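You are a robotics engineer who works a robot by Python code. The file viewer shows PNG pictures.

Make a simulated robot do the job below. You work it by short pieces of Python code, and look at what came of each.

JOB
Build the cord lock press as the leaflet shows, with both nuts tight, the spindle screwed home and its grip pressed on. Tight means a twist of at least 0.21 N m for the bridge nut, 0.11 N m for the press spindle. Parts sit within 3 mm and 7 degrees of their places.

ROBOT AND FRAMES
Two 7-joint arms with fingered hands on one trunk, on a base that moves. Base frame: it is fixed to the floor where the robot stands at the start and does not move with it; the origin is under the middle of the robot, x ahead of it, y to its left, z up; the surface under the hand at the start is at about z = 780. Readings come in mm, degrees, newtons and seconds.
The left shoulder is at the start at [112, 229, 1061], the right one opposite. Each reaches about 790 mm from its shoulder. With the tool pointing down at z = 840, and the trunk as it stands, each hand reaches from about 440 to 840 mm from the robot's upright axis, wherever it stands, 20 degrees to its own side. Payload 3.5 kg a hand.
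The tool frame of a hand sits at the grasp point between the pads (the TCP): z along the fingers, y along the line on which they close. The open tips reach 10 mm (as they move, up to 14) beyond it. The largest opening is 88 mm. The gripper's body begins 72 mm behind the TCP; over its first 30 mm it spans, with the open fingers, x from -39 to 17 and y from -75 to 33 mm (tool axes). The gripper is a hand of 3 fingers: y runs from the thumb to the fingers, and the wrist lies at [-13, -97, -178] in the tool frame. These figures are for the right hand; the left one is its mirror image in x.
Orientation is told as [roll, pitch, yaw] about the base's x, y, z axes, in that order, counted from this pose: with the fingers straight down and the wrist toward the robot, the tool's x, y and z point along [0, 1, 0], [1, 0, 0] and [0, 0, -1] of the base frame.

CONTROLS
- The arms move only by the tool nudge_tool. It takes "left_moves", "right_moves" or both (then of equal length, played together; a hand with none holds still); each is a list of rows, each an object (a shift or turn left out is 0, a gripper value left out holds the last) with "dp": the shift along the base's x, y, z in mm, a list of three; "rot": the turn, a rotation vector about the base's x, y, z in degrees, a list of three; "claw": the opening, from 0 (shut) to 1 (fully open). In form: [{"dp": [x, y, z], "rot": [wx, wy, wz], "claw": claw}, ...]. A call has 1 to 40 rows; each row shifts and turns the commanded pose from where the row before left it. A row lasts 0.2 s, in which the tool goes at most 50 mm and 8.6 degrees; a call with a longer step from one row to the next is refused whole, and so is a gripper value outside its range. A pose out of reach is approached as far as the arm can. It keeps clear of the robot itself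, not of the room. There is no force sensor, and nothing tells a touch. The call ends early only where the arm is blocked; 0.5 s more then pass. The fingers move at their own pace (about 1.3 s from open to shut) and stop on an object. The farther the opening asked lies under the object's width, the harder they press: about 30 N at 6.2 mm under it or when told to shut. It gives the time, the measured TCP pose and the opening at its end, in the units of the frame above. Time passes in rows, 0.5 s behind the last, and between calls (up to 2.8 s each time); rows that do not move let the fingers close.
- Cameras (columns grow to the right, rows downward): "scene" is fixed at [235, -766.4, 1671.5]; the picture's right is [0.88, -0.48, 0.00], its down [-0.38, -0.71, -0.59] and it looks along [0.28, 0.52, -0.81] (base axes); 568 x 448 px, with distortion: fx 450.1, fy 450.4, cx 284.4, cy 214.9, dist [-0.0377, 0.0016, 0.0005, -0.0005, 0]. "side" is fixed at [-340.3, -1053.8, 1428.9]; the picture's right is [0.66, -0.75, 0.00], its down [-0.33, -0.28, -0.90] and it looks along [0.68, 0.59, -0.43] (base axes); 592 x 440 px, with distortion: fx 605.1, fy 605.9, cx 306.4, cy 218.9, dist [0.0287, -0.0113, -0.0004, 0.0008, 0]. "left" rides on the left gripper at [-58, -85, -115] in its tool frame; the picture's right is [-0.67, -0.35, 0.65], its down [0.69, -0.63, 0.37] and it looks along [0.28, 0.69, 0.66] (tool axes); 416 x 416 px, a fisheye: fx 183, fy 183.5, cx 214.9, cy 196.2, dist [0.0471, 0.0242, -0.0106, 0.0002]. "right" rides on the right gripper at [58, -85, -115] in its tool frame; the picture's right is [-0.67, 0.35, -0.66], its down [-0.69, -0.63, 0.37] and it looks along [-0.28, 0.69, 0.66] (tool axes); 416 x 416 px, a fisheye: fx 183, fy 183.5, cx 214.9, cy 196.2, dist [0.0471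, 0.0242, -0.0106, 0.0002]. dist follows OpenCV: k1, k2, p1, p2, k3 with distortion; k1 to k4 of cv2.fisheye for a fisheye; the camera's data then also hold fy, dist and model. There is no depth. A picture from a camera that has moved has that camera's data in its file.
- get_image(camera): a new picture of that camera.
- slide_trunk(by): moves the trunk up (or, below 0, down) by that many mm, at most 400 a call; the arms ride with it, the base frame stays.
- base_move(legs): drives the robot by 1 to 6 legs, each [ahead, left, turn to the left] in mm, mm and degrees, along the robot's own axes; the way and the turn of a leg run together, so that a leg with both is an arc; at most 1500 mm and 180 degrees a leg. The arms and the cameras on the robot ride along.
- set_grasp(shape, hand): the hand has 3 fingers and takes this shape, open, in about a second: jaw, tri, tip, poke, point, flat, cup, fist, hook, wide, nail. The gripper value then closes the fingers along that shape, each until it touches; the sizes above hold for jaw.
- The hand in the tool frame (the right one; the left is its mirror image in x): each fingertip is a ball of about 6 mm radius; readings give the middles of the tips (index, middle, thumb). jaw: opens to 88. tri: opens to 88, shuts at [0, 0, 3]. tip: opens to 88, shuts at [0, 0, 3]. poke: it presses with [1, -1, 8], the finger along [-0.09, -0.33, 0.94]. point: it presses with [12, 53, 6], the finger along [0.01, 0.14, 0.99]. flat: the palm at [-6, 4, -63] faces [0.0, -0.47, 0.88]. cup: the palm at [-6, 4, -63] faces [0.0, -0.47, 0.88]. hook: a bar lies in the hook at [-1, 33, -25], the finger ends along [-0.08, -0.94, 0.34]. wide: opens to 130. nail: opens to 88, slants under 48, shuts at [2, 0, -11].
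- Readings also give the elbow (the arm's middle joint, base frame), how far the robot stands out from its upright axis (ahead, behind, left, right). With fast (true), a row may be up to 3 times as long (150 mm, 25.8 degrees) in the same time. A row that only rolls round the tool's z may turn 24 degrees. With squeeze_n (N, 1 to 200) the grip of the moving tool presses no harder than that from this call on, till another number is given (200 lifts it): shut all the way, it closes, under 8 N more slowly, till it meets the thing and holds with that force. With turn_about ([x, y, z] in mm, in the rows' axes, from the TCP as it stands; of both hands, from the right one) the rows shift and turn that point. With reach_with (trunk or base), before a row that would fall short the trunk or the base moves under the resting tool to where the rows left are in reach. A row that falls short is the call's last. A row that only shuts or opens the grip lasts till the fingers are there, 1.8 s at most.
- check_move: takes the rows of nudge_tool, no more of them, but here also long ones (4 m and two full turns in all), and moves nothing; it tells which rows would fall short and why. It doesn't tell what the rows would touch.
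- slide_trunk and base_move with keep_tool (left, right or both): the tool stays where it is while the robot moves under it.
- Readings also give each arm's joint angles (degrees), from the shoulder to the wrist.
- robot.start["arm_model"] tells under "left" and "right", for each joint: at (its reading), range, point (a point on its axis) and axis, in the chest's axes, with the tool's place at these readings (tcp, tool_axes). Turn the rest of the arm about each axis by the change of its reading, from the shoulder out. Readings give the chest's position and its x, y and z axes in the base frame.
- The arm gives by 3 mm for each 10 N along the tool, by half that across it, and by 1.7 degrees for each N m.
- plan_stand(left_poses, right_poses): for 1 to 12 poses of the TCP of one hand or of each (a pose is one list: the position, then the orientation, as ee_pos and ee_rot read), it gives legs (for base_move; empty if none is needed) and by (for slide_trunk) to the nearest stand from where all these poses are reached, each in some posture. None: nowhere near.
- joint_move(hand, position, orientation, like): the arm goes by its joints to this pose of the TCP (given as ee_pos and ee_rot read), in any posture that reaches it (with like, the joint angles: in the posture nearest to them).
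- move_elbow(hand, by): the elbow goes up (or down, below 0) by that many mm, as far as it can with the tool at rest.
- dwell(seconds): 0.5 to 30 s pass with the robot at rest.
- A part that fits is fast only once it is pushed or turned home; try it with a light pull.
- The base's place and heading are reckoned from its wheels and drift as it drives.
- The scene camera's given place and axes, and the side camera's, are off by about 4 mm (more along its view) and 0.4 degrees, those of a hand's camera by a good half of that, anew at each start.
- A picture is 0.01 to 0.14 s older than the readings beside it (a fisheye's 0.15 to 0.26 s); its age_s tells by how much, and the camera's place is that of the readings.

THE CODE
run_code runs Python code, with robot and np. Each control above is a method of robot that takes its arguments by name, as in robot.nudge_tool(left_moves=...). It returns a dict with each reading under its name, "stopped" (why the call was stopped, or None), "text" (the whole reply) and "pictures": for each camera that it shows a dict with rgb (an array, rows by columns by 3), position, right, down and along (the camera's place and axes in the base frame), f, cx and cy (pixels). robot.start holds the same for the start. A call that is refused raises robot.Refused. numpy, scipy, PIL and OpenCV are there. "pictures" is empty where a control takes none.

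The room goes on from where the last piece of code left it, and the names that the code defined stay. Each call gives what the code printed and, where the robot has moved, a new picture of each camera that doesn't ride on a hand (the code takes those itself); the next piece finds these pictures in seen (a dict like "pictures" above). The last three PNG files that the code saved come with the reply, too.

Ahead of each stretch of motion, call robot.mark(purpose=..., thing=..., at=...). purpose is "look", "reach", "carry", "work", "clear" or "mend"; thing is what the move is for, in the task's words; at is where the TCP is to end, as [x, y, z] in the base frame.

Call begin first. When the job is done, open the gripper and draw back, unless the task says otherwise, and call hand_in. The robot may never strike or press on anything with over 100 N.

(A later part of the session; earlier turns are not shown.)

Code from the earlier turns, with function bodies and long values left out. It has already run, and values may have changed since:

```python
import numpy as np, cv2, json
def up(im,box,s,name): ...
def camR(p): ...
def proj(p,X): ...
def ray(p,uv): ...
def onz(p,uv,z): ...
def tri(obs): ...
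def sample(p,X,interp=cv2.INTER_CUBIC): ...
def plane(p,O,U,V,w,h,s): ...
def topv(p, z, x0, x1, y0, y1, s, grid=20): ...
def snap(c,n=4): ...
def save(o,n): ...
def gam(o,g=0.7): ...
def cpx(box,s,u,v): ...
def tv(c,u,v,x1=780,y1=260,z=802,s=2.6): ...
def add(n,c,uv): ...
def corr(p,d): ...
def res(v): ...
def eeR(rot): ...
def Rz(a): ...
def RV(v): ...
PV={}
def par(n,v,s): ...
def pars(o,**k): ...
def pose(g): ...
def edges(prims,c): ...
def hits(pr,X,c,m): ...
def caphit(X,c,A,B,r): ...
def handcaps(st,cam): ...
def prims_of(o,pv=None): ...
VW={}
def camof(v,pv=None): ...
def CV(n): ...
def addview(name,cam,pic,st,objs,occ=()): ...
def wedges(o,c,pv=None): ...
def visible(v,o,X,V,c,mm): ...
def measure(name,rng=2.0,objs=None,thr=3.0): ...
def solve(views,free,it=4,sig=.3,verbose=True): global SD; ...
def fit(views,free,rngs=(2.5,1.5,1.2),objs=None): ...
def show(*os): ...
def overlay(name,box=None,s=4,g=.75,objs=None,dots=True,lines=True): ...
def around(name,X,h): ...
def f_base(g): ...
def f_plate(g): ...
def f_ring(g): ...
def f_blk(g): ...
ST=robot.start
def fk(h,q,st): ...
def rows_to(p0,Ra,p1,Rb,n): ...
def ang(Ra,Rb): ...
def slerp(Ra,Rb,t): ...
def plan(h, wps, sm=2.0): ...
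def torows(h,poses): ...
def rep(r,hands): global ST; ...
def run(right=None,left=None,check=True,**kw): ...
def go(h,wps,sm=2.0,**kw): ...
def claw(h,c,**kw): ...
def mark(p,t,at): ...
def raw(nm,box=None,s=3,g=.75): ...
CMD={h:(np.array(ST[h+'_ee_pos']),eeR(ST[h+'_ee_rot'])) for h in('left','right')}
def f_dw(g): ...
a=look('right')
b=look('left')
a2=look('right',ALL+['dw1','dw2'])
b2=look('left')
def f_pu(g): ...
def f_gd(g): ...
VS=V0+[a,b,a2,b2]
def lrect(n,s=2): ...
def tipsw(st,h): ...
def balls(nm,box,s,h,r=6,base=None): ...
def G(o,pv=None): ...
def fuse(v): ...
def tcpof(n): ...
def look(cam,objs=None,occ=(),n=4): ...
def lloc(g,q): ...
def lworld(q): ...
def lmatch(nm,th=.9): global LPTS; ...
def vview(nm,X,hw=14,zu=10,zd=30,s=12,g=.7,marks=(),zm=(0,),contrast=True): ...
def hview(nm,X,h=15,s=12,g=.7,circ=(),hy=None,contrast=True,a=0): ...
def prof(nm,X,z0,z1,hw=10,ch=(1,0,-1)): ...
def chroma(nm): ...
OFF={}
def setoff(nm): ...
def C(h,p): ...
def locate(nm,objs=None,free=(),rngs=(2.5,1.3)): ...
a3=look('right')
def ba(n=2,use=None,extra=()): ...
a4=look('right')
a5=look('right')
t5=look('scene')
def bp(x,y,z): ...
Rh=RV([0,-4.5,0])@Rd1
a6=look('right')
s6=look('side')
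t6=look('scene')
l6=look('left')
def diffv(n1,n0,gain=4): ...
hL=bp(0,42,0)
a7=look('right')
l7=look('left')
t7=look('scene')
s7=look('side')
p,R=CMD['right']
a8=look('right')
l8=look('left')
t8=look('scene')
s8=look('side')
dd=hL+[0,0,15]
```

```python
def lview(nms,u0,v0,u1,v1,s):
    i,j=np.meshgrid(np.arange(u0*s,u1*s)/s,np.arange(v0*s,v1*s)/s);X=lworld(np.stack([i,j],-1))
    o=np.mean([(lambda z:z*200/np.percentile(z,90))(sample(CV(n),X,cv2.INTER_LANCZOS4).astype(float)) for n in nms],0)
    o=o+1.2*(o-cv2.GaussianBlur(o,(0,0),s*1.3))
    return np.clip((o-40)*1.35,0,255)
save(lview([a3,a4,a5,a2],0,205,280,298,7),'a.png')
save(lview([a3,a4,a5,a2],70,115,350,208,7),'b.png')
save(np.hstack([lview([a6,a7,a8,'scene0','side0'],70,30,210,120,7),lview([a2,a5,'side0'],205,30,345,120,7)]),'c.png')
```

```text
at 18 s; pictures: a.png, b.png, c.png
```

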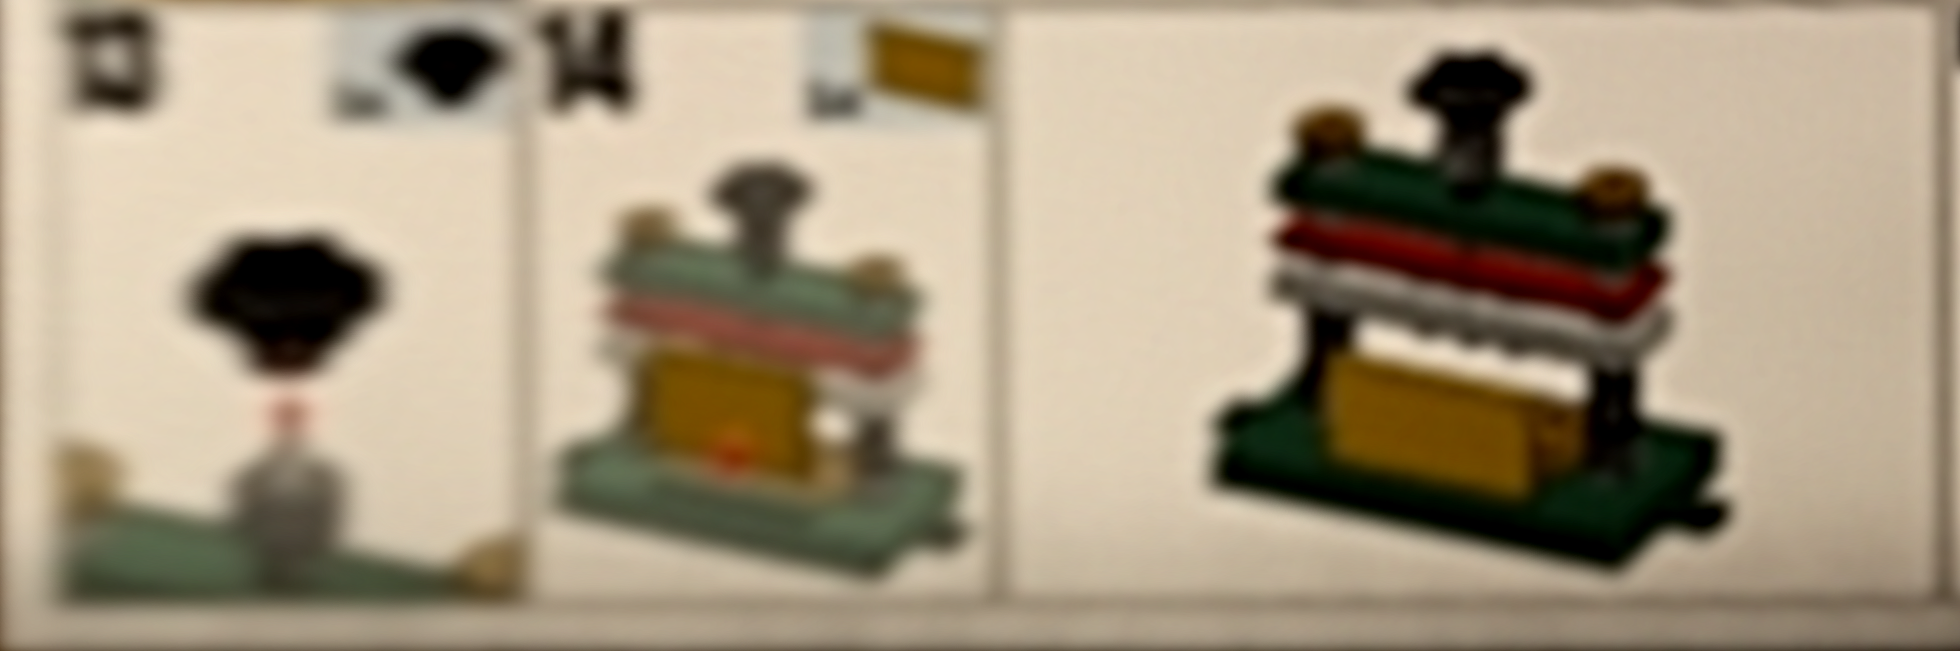

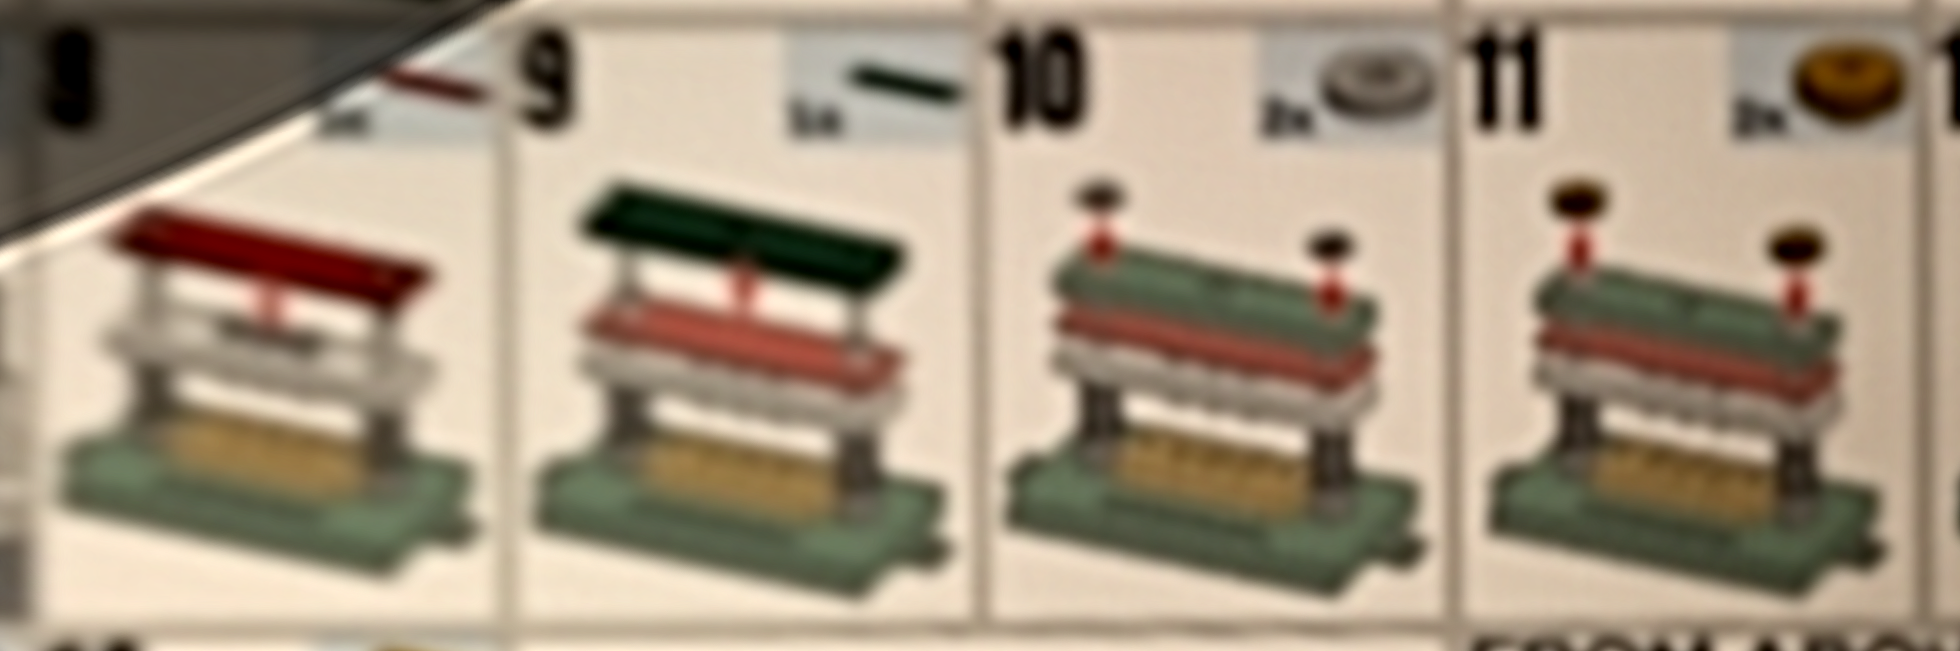

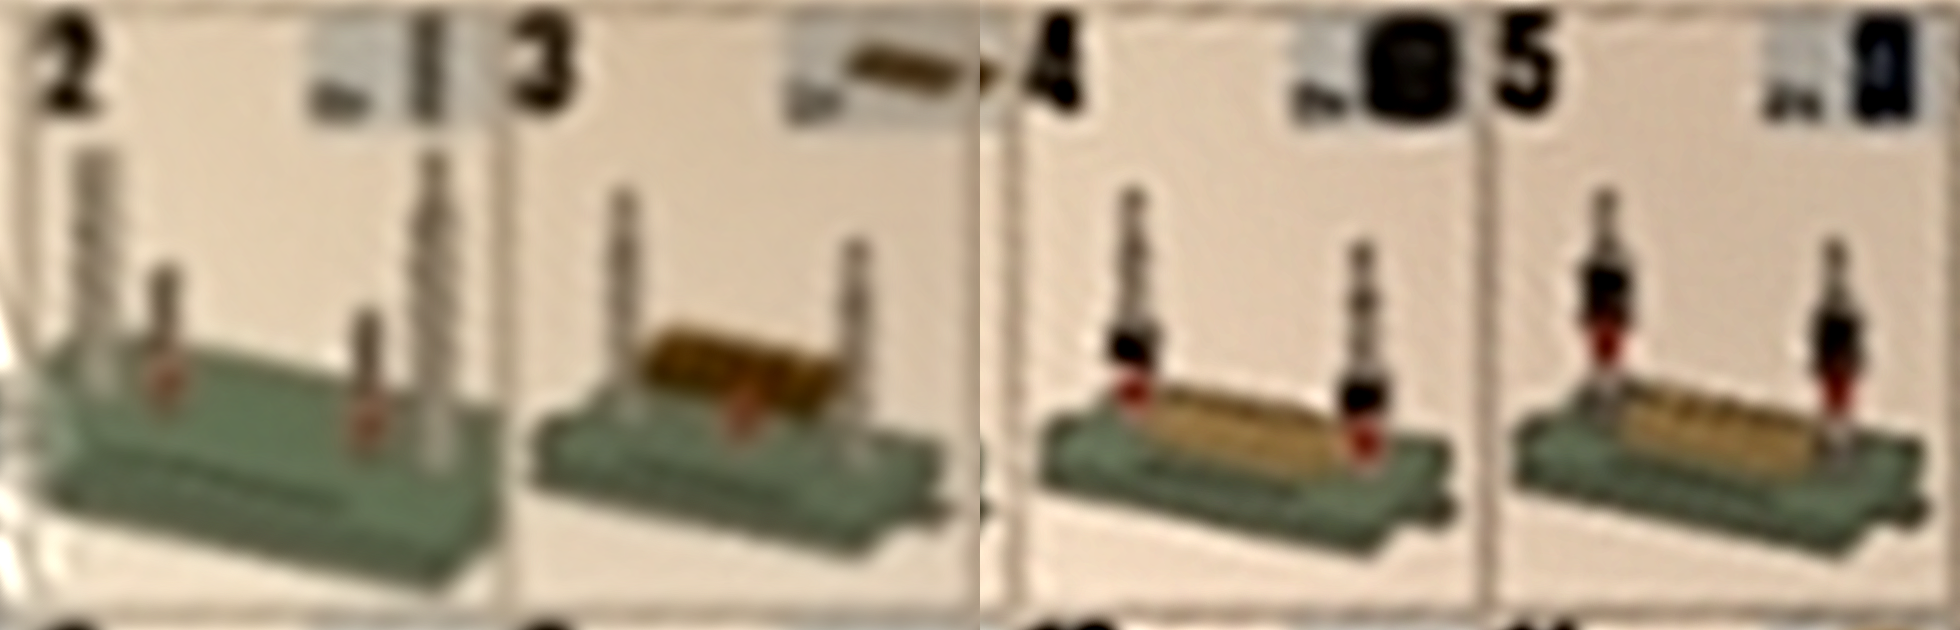

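```python
p,R=CMD['right']
r=run(right=[[p,R,0.0],[p+[0,0,-1.5],R,None],[p+[0,0,-3.2],R,None],[p+[0,0,-5],R,None]],check=False,squeeze_n=45)
a9=look('right');locate(a9);l9=look('left');t9=look('scene');locate(l9)
save(np.hstack([raw(a9,around(a9,dd,45),9),raw(l9,around(l9,dd,45),9)]),'a.png')
save(np.hstack([vview(v,dd,marks=(-4,4),zm=(0,-15),s=12,g=1,zu=15,zd=25) for v in (a9,l8,l9,diffv(l9,b2),t9)]),'b.png')
```

```text
t 19.7 right [521.0, -154.1, 810.7] [11.9, -4.4, 0.0] err [ 2.73 -1.66  2.69] [-0.1   0.1  -0.01] w 2.1 [[2.7, -1.4, 0.4], [-7.2, -0.9, -49.8], [-3.3, 7.9, -4.2]]
{'right28': (531, 0.2)}
right28 0=-0.54(0.04) 1=0.14(0.03) 2=0.75(0.06) 3=0.02(0.01) 4=-0.08(0.02) 5=-0.11(0.01)
true [ 521.22 -153.93  811.37] off [ 2.95 -1.49  3.37] [-0.03 -0.09 -0.12]
{'left29': (604, 0.15)}
left29 0=0.59(0.07) 1=0.10(0.08) 2=0.50(0.14) 3=0.06(0.02) 4=0.06(0.03) 5=-0.03(0.02)
true [462.57 109.01 901.29] off [1.57 1.01 1.29] [-0.08  0.26  0.24]
at 20 s; pictures: scene, side, a.png, b.png
```

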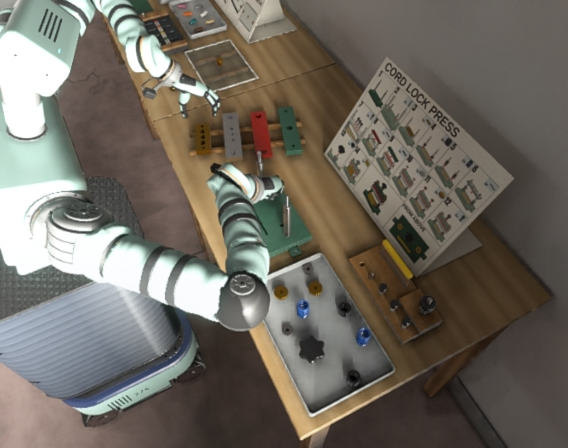

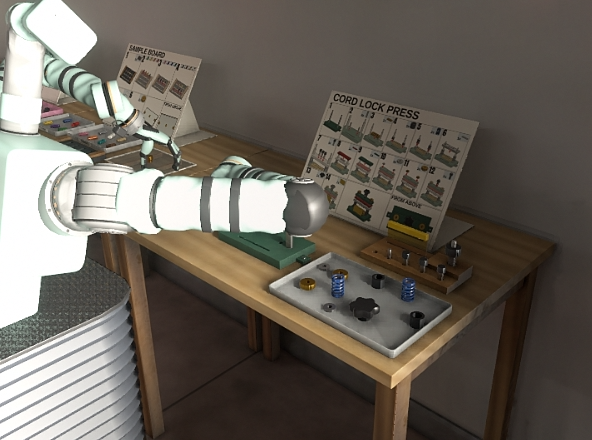

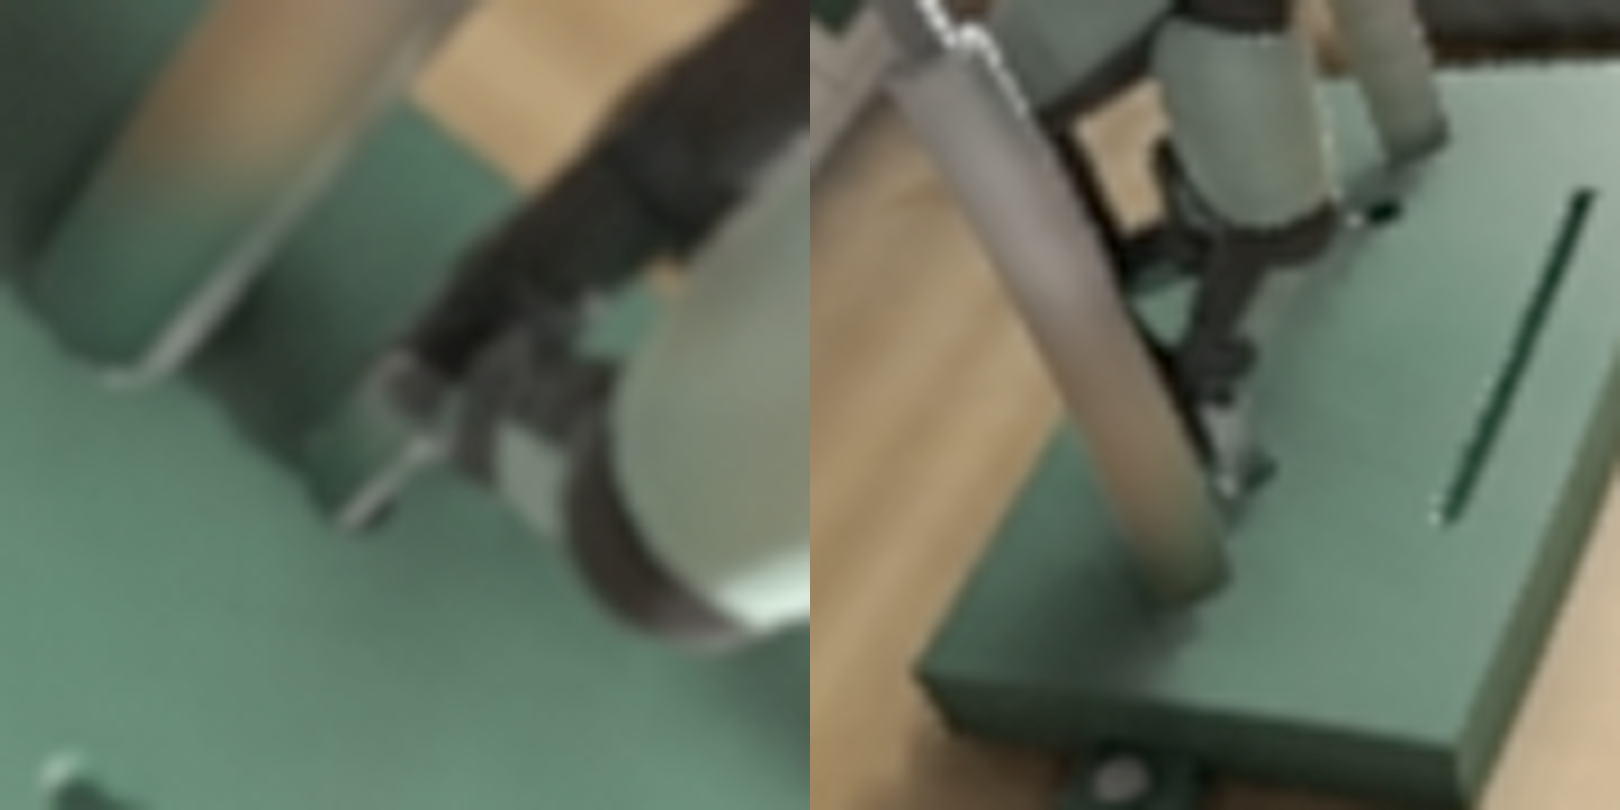

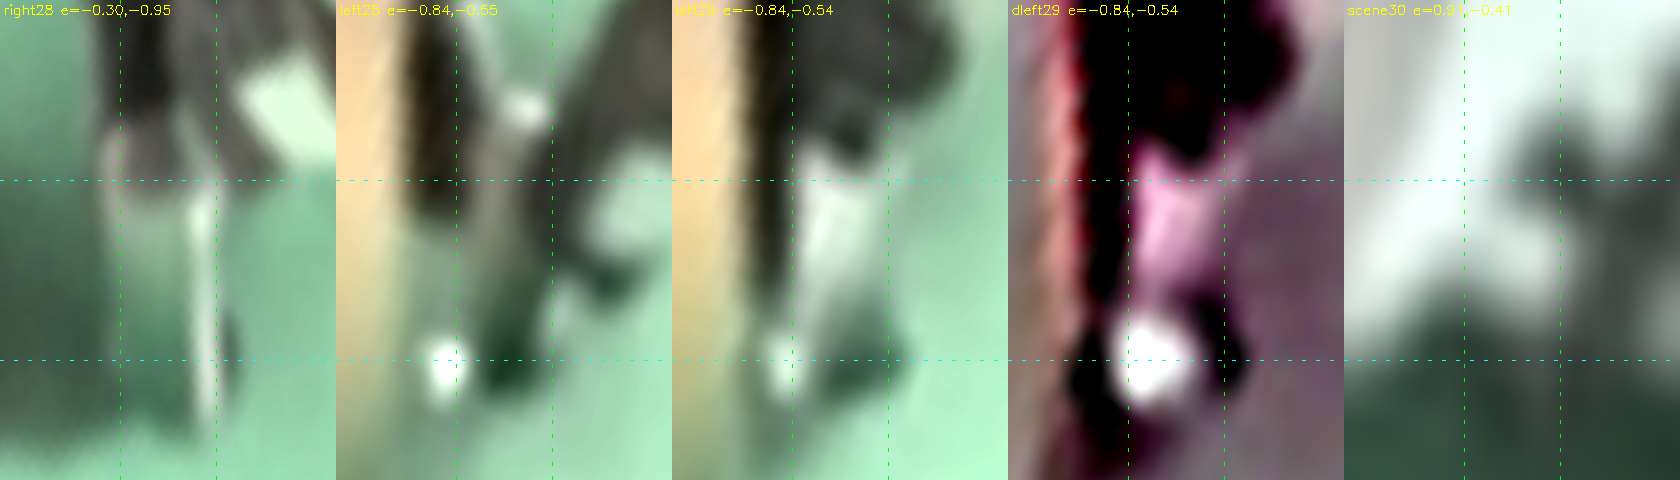

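```python
mark('clear','dowel',[517,-156,850])
p,R=CMD['right']
r=run(right=[[p+[0,-3,2],R,0.22],[p+[0,-5,4],R,None],[p+[0,-5,7],R,None],[p+[0,-5,16],R,None],[p+[0,-5,28],R,None],[p+[0,-5,34],R,None]],check=False,squeeze_n=15)
a10=look('right');locate(a10);l10=look('left');t10=look('scene');s10=look('side');locate(l10)
save(np.hstack([raw(a10,around(a10,dd,45),9),raw(l10,around(l10,dd,45),9)]),'a.png')
save(np.hstack([vview(v,dd,marks=(-4,4),zm=(0,-15),s=12,g=1,zu=15,zd=25) for v in (a10,l10,diffv(l10,b2),t10,s10)]),'b.png')
```

```text
t 21.4 right [516.6, -156.2, 845.0] [11.9, -4.3, 0.1] err [-1.67  1.24  2.99] [-0.1   0.2   0.09] w 20.3 [[0.4, 15.9, 2.7], [-6.4, -3.0, -40.4], [-0.9, -17.0, 1.5]]
{'right31': (709, 0.21)}
right31 0=-0.49(0.04) 1=-0.41(0.04) 2=-1.13(0.05) 3=-0.04(0.01) 4=-0.21(0.02) 5=-0.17(0.01)
true [ 516.42 -156.07  843.51] off [-1.85  1.37  1.5 ] [-0.04 -0.08 -0.16]
{'left32': (621, 0.14)}
left32 0=1.07(0.07) 1=-0.64(0.08) 2=0.67(0.14) 3=0.03(0.02) 4=-0.04(0.03) 5=0.01(0.02)
true [460.19 109.57 902.78] off [-0.81  1.57  2.78] [-0.12  0.08  0.22]
at 21 s; pictures: scene, side, a.png, b.png
```

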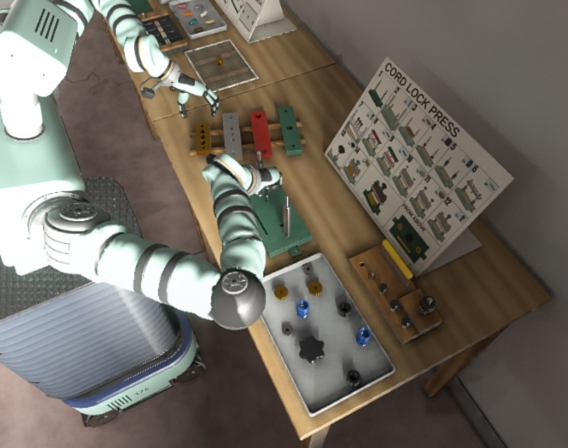

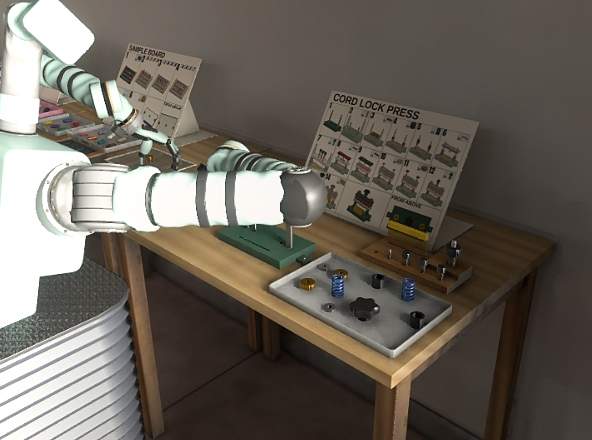

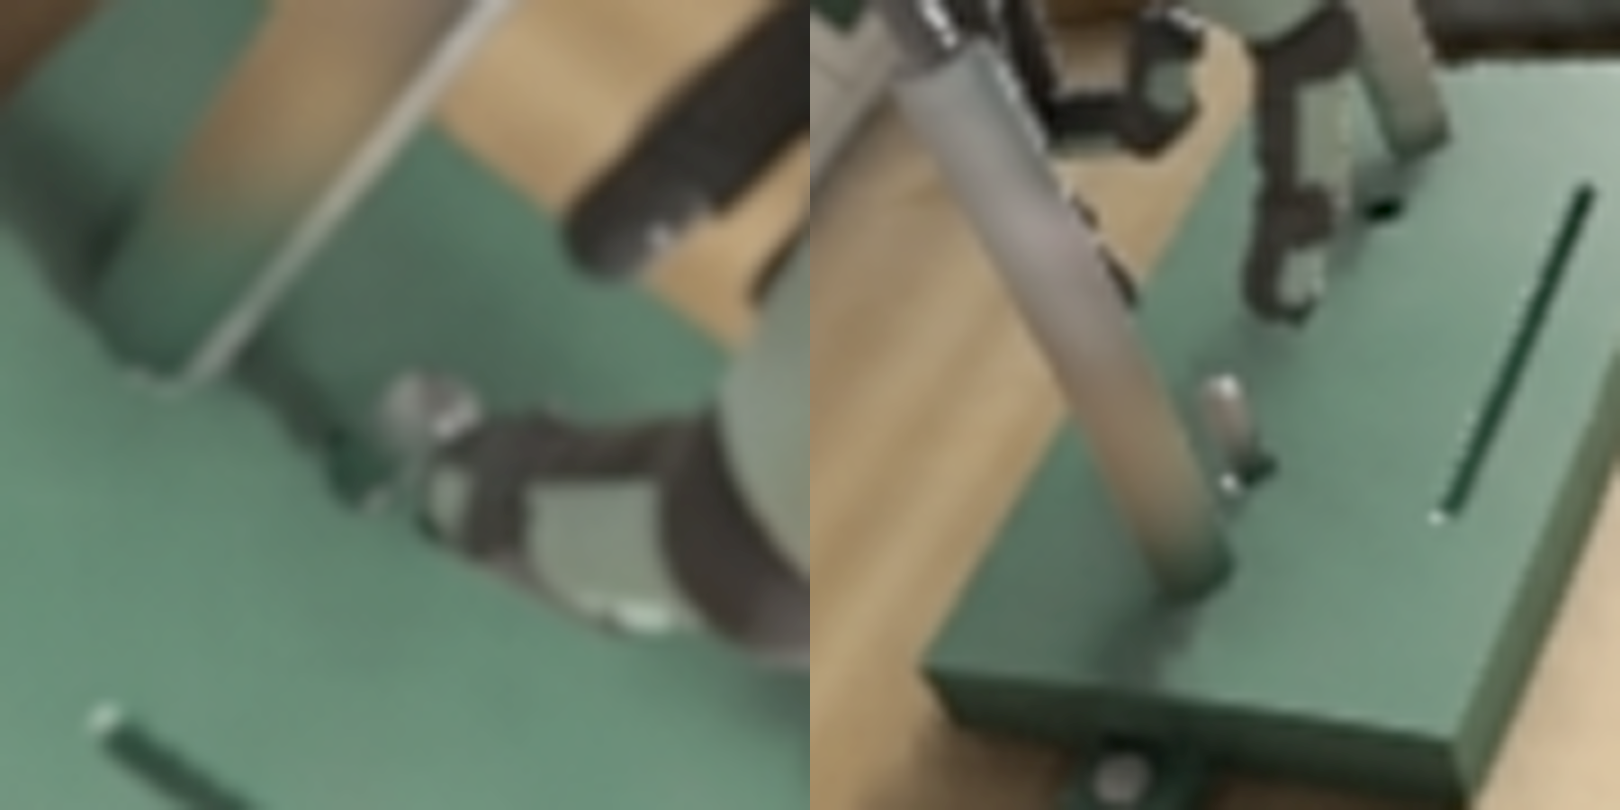

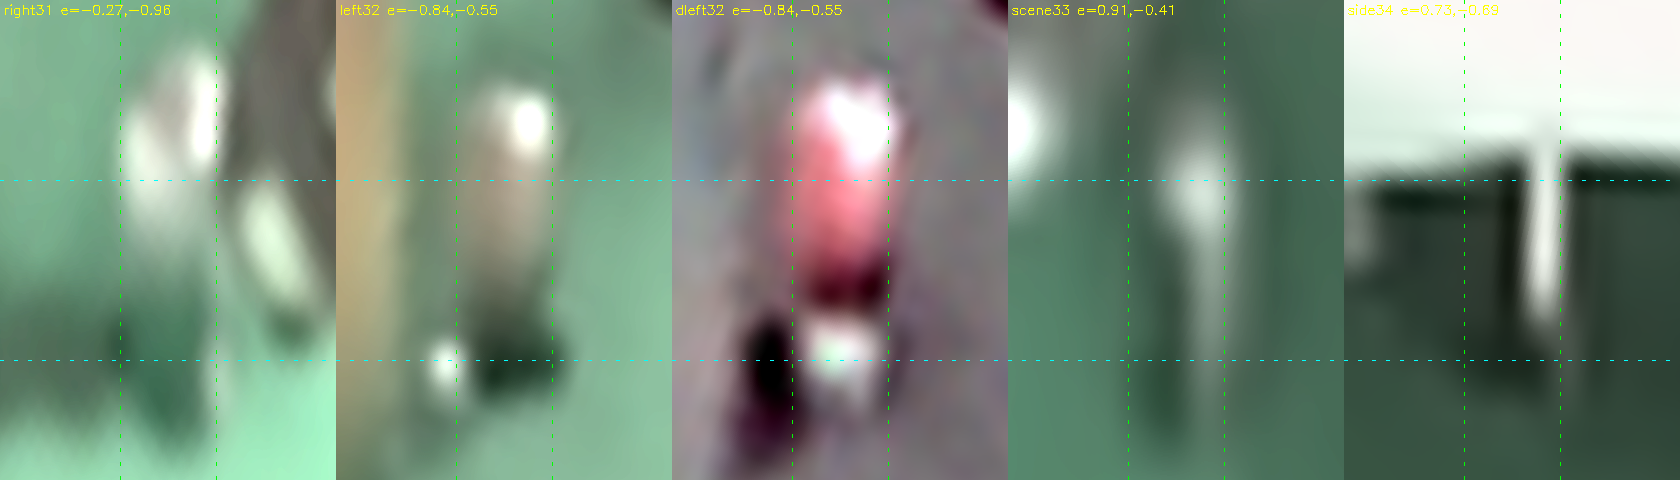

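```python
hL=bp(0,41.8,0)
mark('work','dowel',[516,-151.5,833])
R=CMD['right'][1]
OFF['right']=(np.array([-1.9,1.25,2.0]),np.eye(3))
t=hL+[0,0,20.5+5]-R@[0.3,-0.5,3]
q=C('right',t);print(t,q,CMD['right'][0])
r=run(right=[[q+[0,-2,9],R,0.0],[q+[0,0,7],R,None],[q+[0,0,4],R,None],[q+[0,0,1],R,None],[q+[0,0,-2.5],R,None],[q+[0,0,-6],R,None],[q+[0,0,-10],R,None]],check=False,squeeze_n=25)
a11=look('right');locate(a11);l11=look('left');t11=look('scene');s11=look('side');locate(l11)
save(np.hstack([raw(a11,around(a11,dd,45),9),raw(l11,around(l11,dd,45),9)]),'a.png')
save(np.hstack([vview(v,dd,marks=(-4,4),zm=(5.5,-15),s=12,g=1,zu=20,zd=25) for v in (a11,l10,l11,t11,s11)]),'b.png')
```

```text
[ 516.08 -151.35  833.63] [ 517.98 -152.6   831.63] [ 518.27 -157.44  842.01]
t 23.3 right [516.9, -152.7, 823.5] [11.9, -4.3, 0.0] err [-1.08 -0.1   1.87] [-0.1   0.2  -0.01] w 0.0 [[3.9, -10.4, -3.5], [-7.2, -2.2, -43.8], [-4.6, 5.2, -1.4]]
{'right35': (607, 0.19)}
right35 0=-0.04(0.04) 1=-0.45(0.03) 2=0.29(0.05) 3=0.06(0.01) 4=-0.15(0.02) 5=-0.18(0.01)
true [ 516.47 -152.11  824.34] off [-1.51  0.49  2.71] [ 0.01 -0.   -0.17]
{'left36': (606, 0.15)}
left36 0=1.19(0.07) 1=-0.68(0.08) 2=0.66(0.14) 3=0.02(0.02) 4=-0.03(0.03) 5=-0.00(0.02)
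true [460.22 109.48 902.69] off [-0.78  1.48  2.69] [-0.13  0.08  0.22]
at 24 s; pictures: scene, side, a.png, b.png
```

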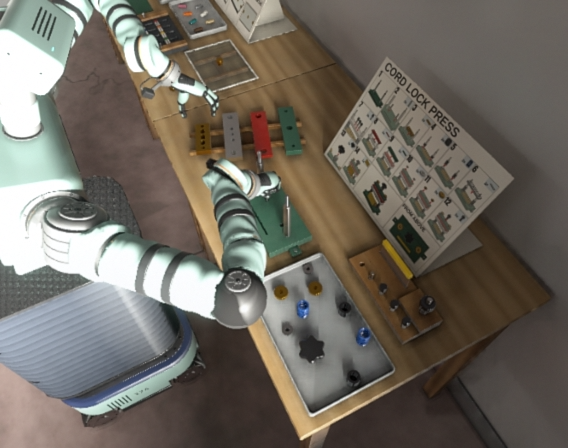

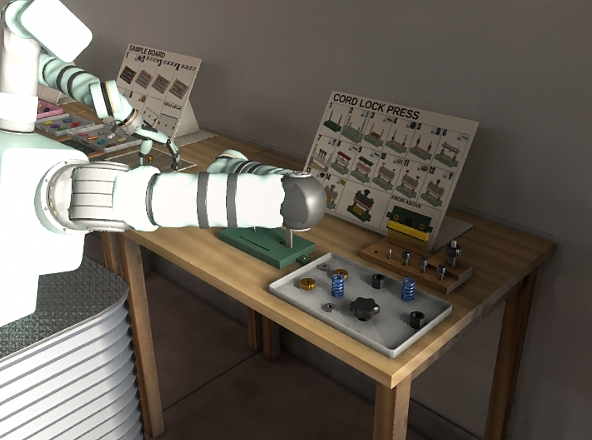

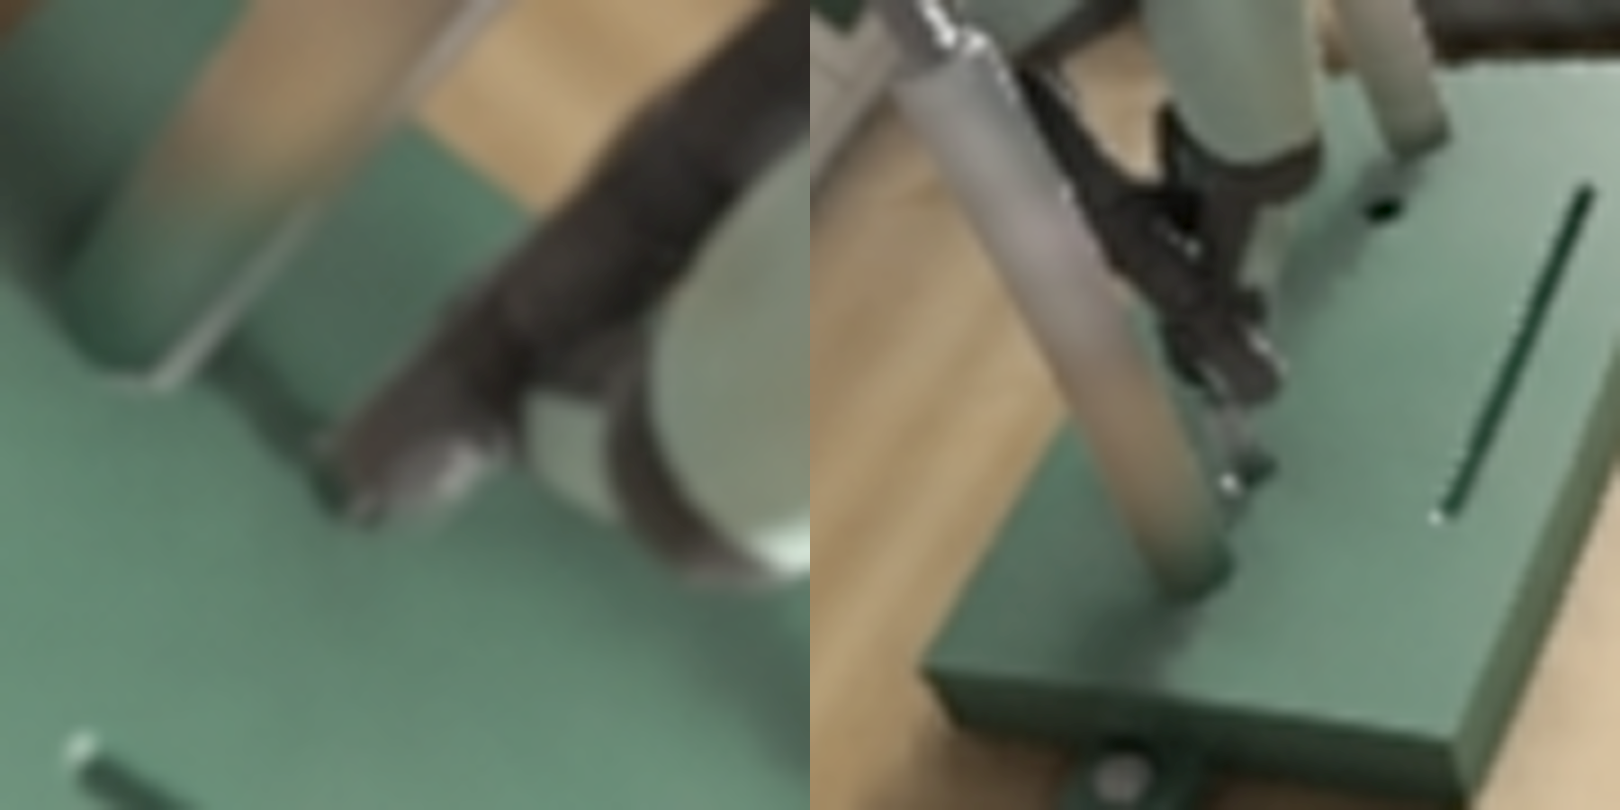

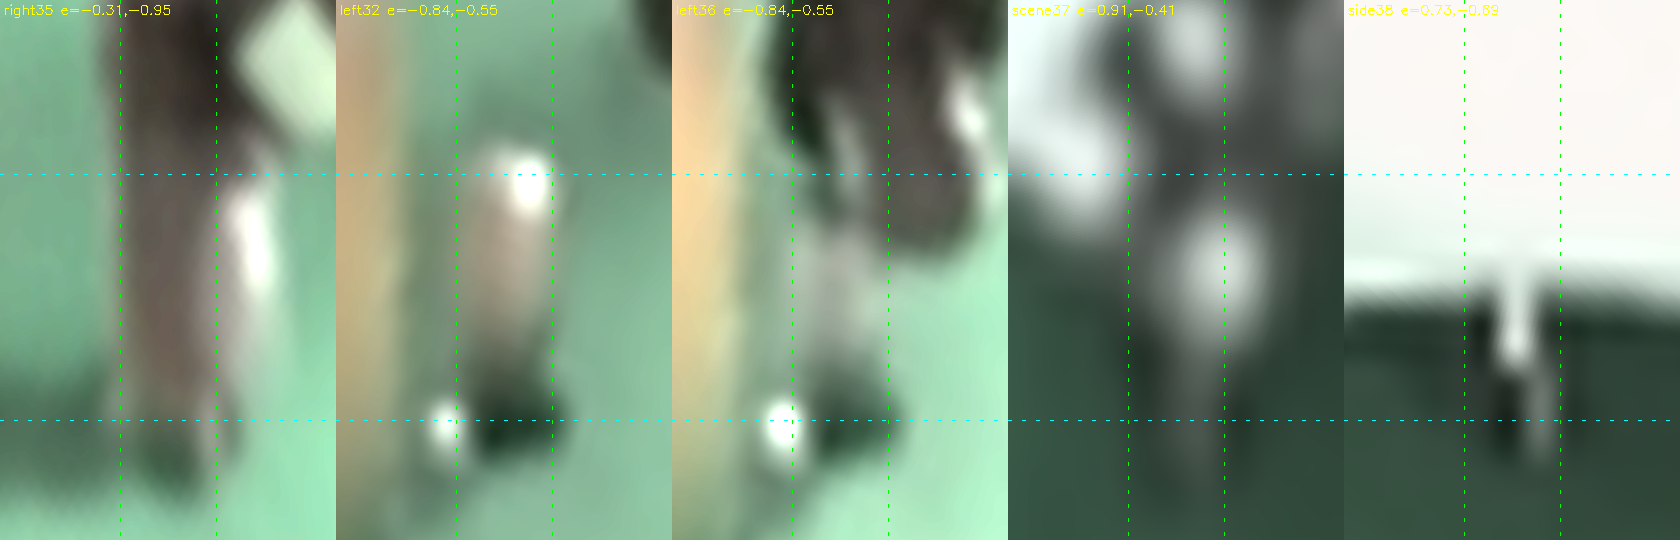

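```python
print(tipsw(ST,'right'))
p,R=CMD['right']
mark('mend','dowel',[516,-152,848])
r=run(right=[[p+[0,0,6],R,None],[p+[0,0,16],R,0.15],[p+[0,0,24],R,None]],check=False,squeeze_n=12)
a12=look('right');locate(a12);l12=look('left');t12=look('scene');s12=look('side');locate(l12)
save(np.hstack([vview(v,dd,marks=(-4,4),zm=(5.5,-15),s=12,g=1,zu=20,zd=25) for v in (a12,l10,l12,t12,s12)]),'b.png')
```

```text
[[ 506.21 -149.61  826.94]
 [ 511.6  -168.78  864.59]
 [ 522.05 -157.49  824.31]]
t 24.8 right [515.8, -153.0, 847.3] [11.9, -4.3, 0.0] err [-2.18 -0.4   1.67] [-0.1   0.2  -0.01] w 10.1 [[-0.9, 11.4, 3.1], [-7.2, -2.8, -39.9], [-1.6, -10.8, 2.6]]
{'right39': (713, 0.2)}
right39 0=0.83(0.04) 1=-0.47(0.04) 2=-0.24(0.05) 3=0.03(0.01) 4=-0.21(0.02) 5=-0.18(0.01)
true [ 516.64 -152.42  847.28] off [-1.34  0.18  1.65] [-0.03 -0.03 -0.22]
{'left40': (627, 0.15)}
left40 0=1.14(0.07) 1=-0.68(0.08) 2=0.72(0.14) 3=0.03(0.02) 4=-0.05(0.03) 5=0.01(0.02)
true [460.16 109.53 902.78] off [-0.84  1.53  2.78] [-0.11  0.07  0.23]
at 25 s; pictures: scene, side, b.png
```

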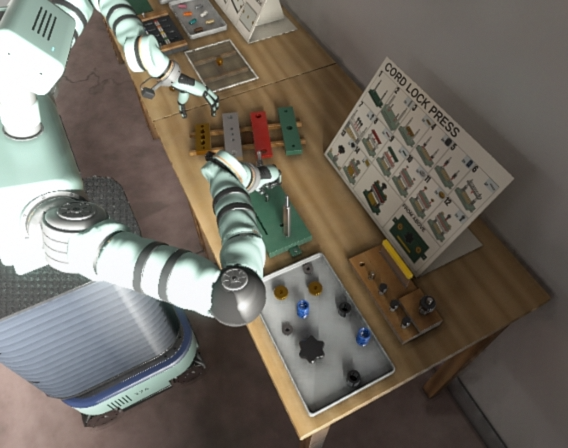

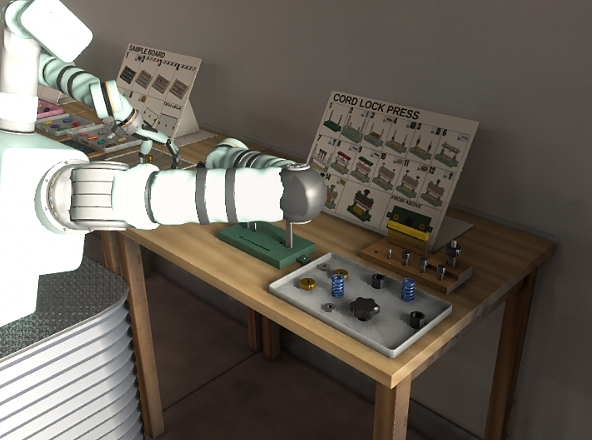

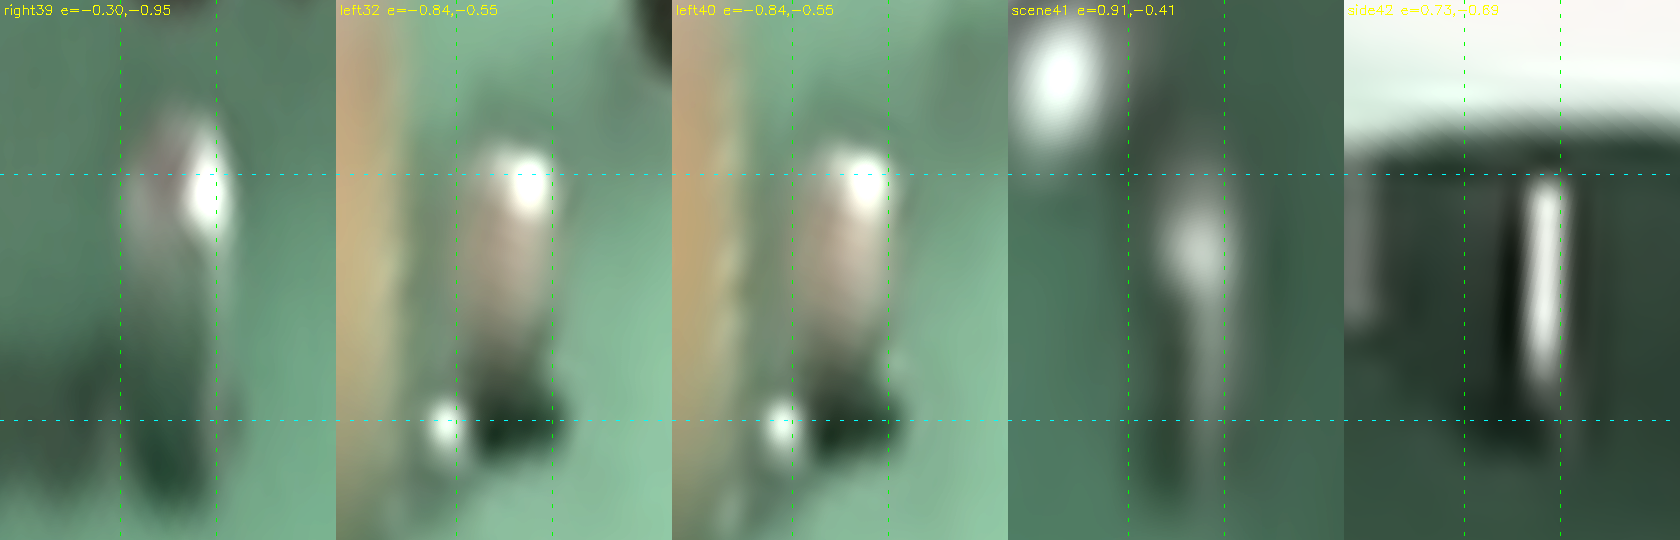

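```python
d2=np.array([619.2,-448.0,821.3])
save(np.hstack([vview(v,d2,marks=(-4,4),zm=(0,-20),s=10,g=.9,zu=14) for v in (a5,chroma(a5),chroma(a),chroma('side0'),chroma('scene0'),chroma('left0'))]),'a.png')
Rd2=RV([0,-4.5,0])@eeR([-14,0,0])
mark('reach','dowel',[620,-447,819])
g2=d2-[0,0,5]-Rd2@[0,-0.5,2.8]
go('right',[([516,-160,900],None,30,0.22),([520,-175,975],Rh,38),([555,-300,975],eeR([-2,-4.5,0]),42),([612,-435,900],Rd2,40),(C('right',g2+[0,0,30]),Rd2,22)])
a13=look('right');locate(a13);s13=look('side')
save(np.hstack([vview(v,d2,marks=(-4,4),zm=(0,-20),s=12,g=.9,zu=14) for v in (a13,chroma(a13))]+[hview(a13,d2,circ=(4,),s=12,h=22,hy=15)]),'b.png')
save(np.hstack([balls(a13,around(a13,d2,45),9,'right'),raw(s13,around(s13,d2,45),9)]),'c.png')
```

```text
t 28.9 right [618.7, -445.6, 849.5] [-13.7, -4.6, 0.1] err [-2.13  1.9   2.11] [ 0.3  -0.1   0.12] w 19.4 [[-0.1, 14.6, 2.3], [-7.2, -2.8, -39.9], [-0.9, -16.7, 2.0]]
{'right43': (209, 0.18)}
right43 0=-0.27(0.04) 1=-1.35(0.05) 2=1.52(0.06) 3=0.01(0.03) 4=-0.03(0.03) 5=-0.13(0.02)
true [ 618.67 -447.61  850.47] off [-2.16 -0.11  3.07] [ 0.29 -0.09  0.01]
at 29 s; pictures: scene, side, a.png, b.png, c.png
```

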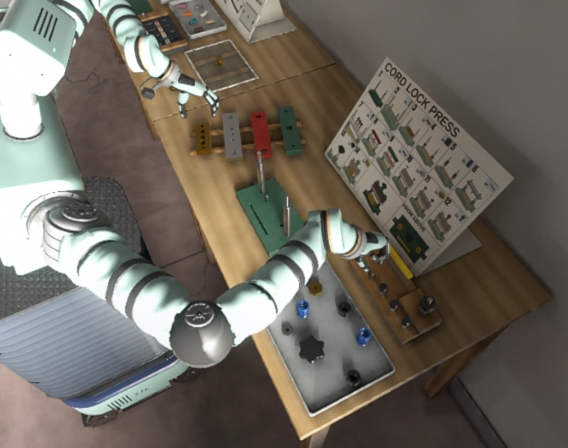

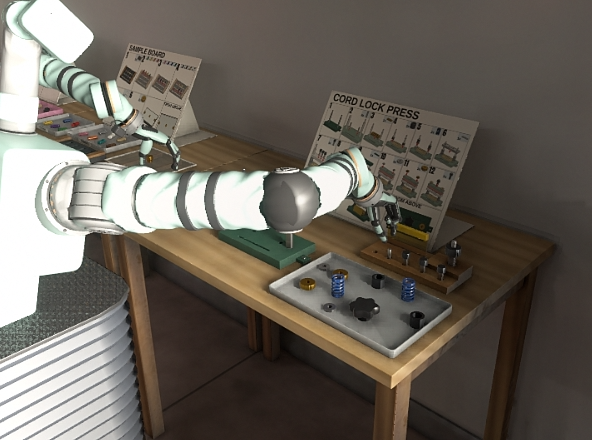

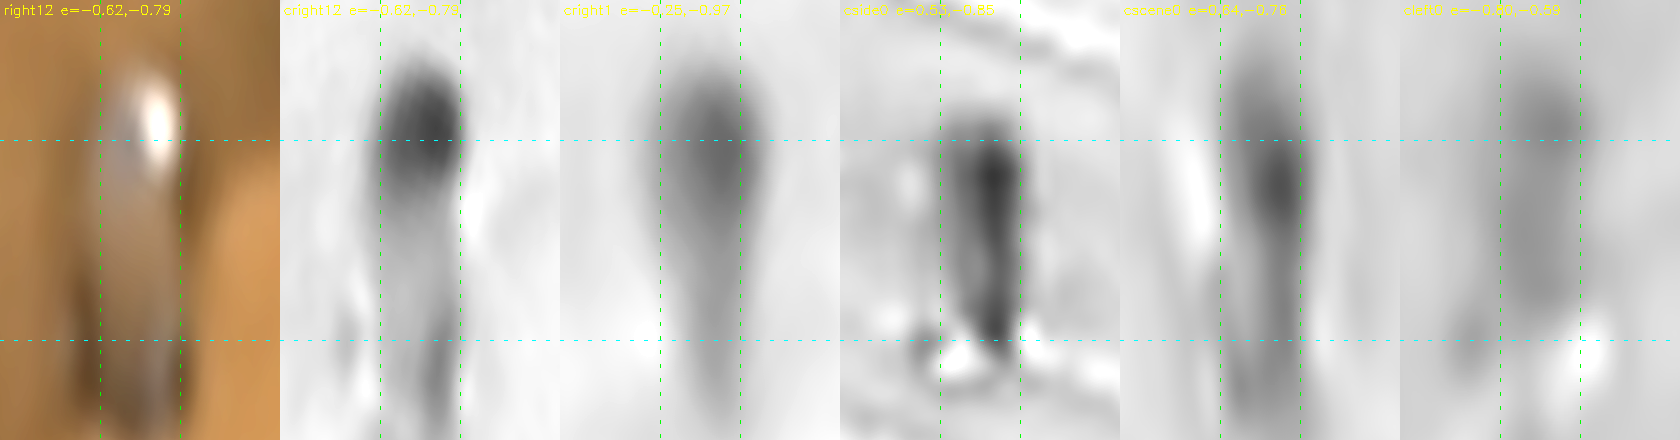

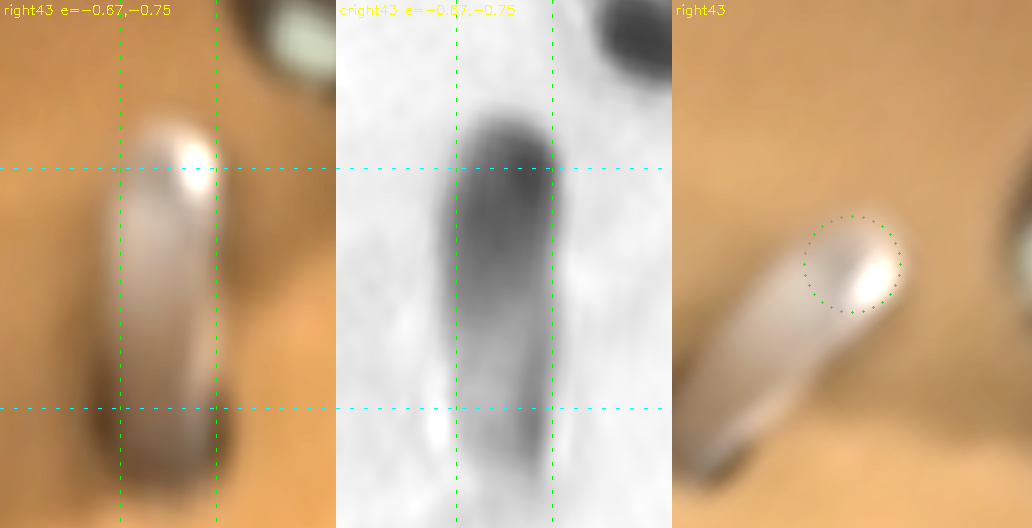

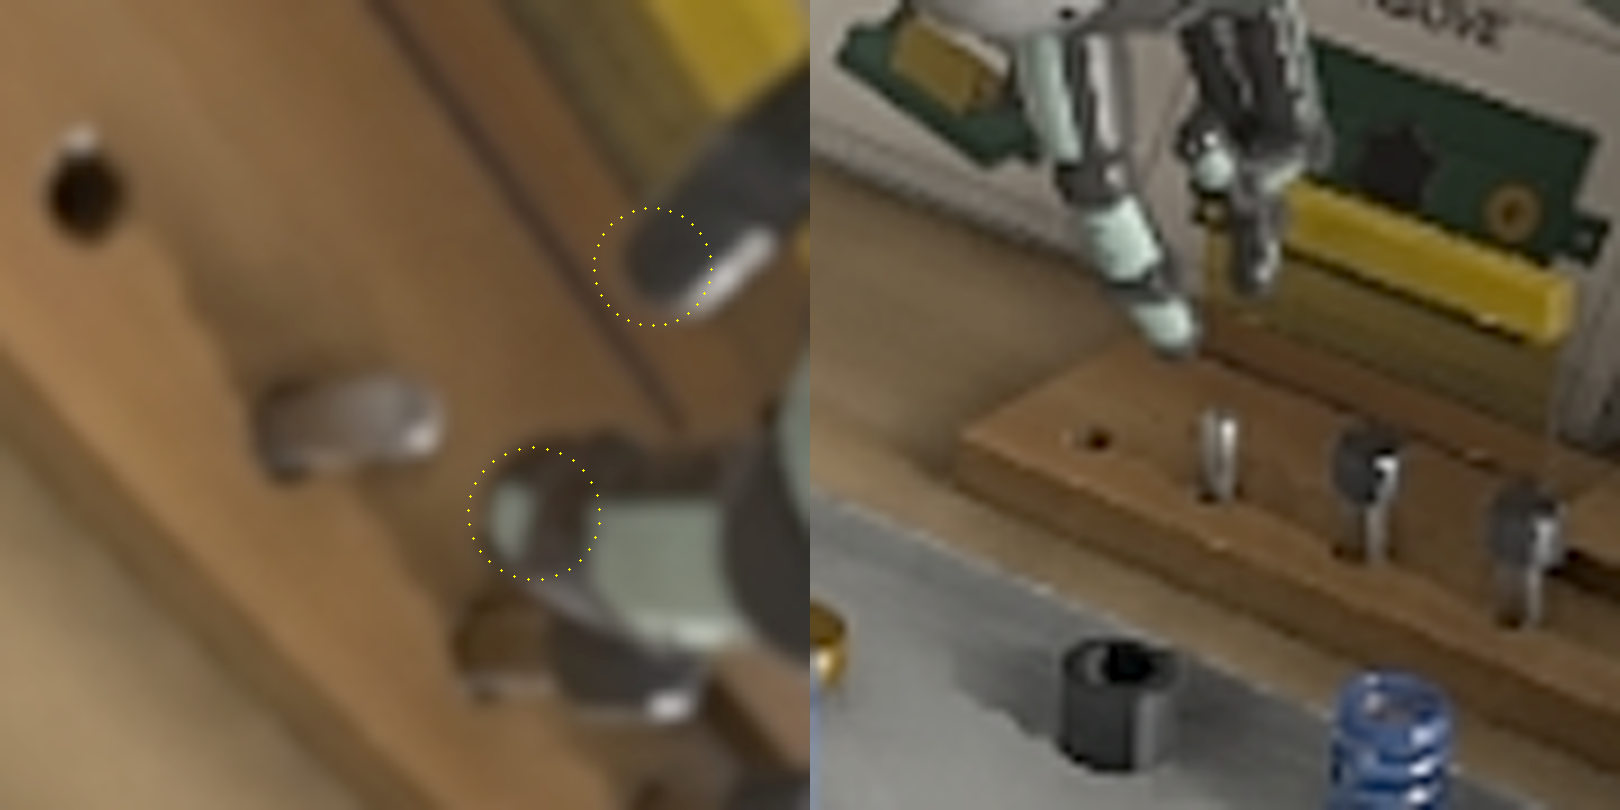

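```python
VS.append(a13)
d2=np.array([619.5,-447.6,821.4]);PIN=np.array([-0.5,-0.7,2.7])
g2=d2-[0,0,5.5]-Rd2@PIN
go('right',[(C('right',g2+[0,-0.3,0]),Rd2,10)],sm=1.0)
a14=look('right');locate(a14)
e=g2-tcpof(a14)[0];print('rest',e)
save(np.hstack([vview(a14,d2,marks=(-4,4),zm=(0,-20),s=18,g=.9,zu=14),balls(a14,around(a14,d2,44),9,'right')]),'a.png')
```

```text
t 30.3 right [620.3, -445.3, 815.9] [-13.7, -4.5, 0.1] err [-1.87  1.35  0.53] [0.3  0.   0.12] w 19.4 [[-0.1, 14.6, 2.3], [-7.2, -2.8, -39.9], [-0.9, -16.7, 2.0]]
{'right45': (175, 0.26)}
right45 0=-0.22(0.04) 1=-0.60(0.06) 2=1.84(0.06) 3=0.06(0.03) 4=-0.04(0.02) 5=-0.05(0.02)
true [ 620.77 -445.52  818.09] off [-1.4   1.13  2.72] [ 0.34 -0.11  0.08]
rest [-0.77 -0.94  0.36]
at 30 s; pictures: scene, side, a.png
```

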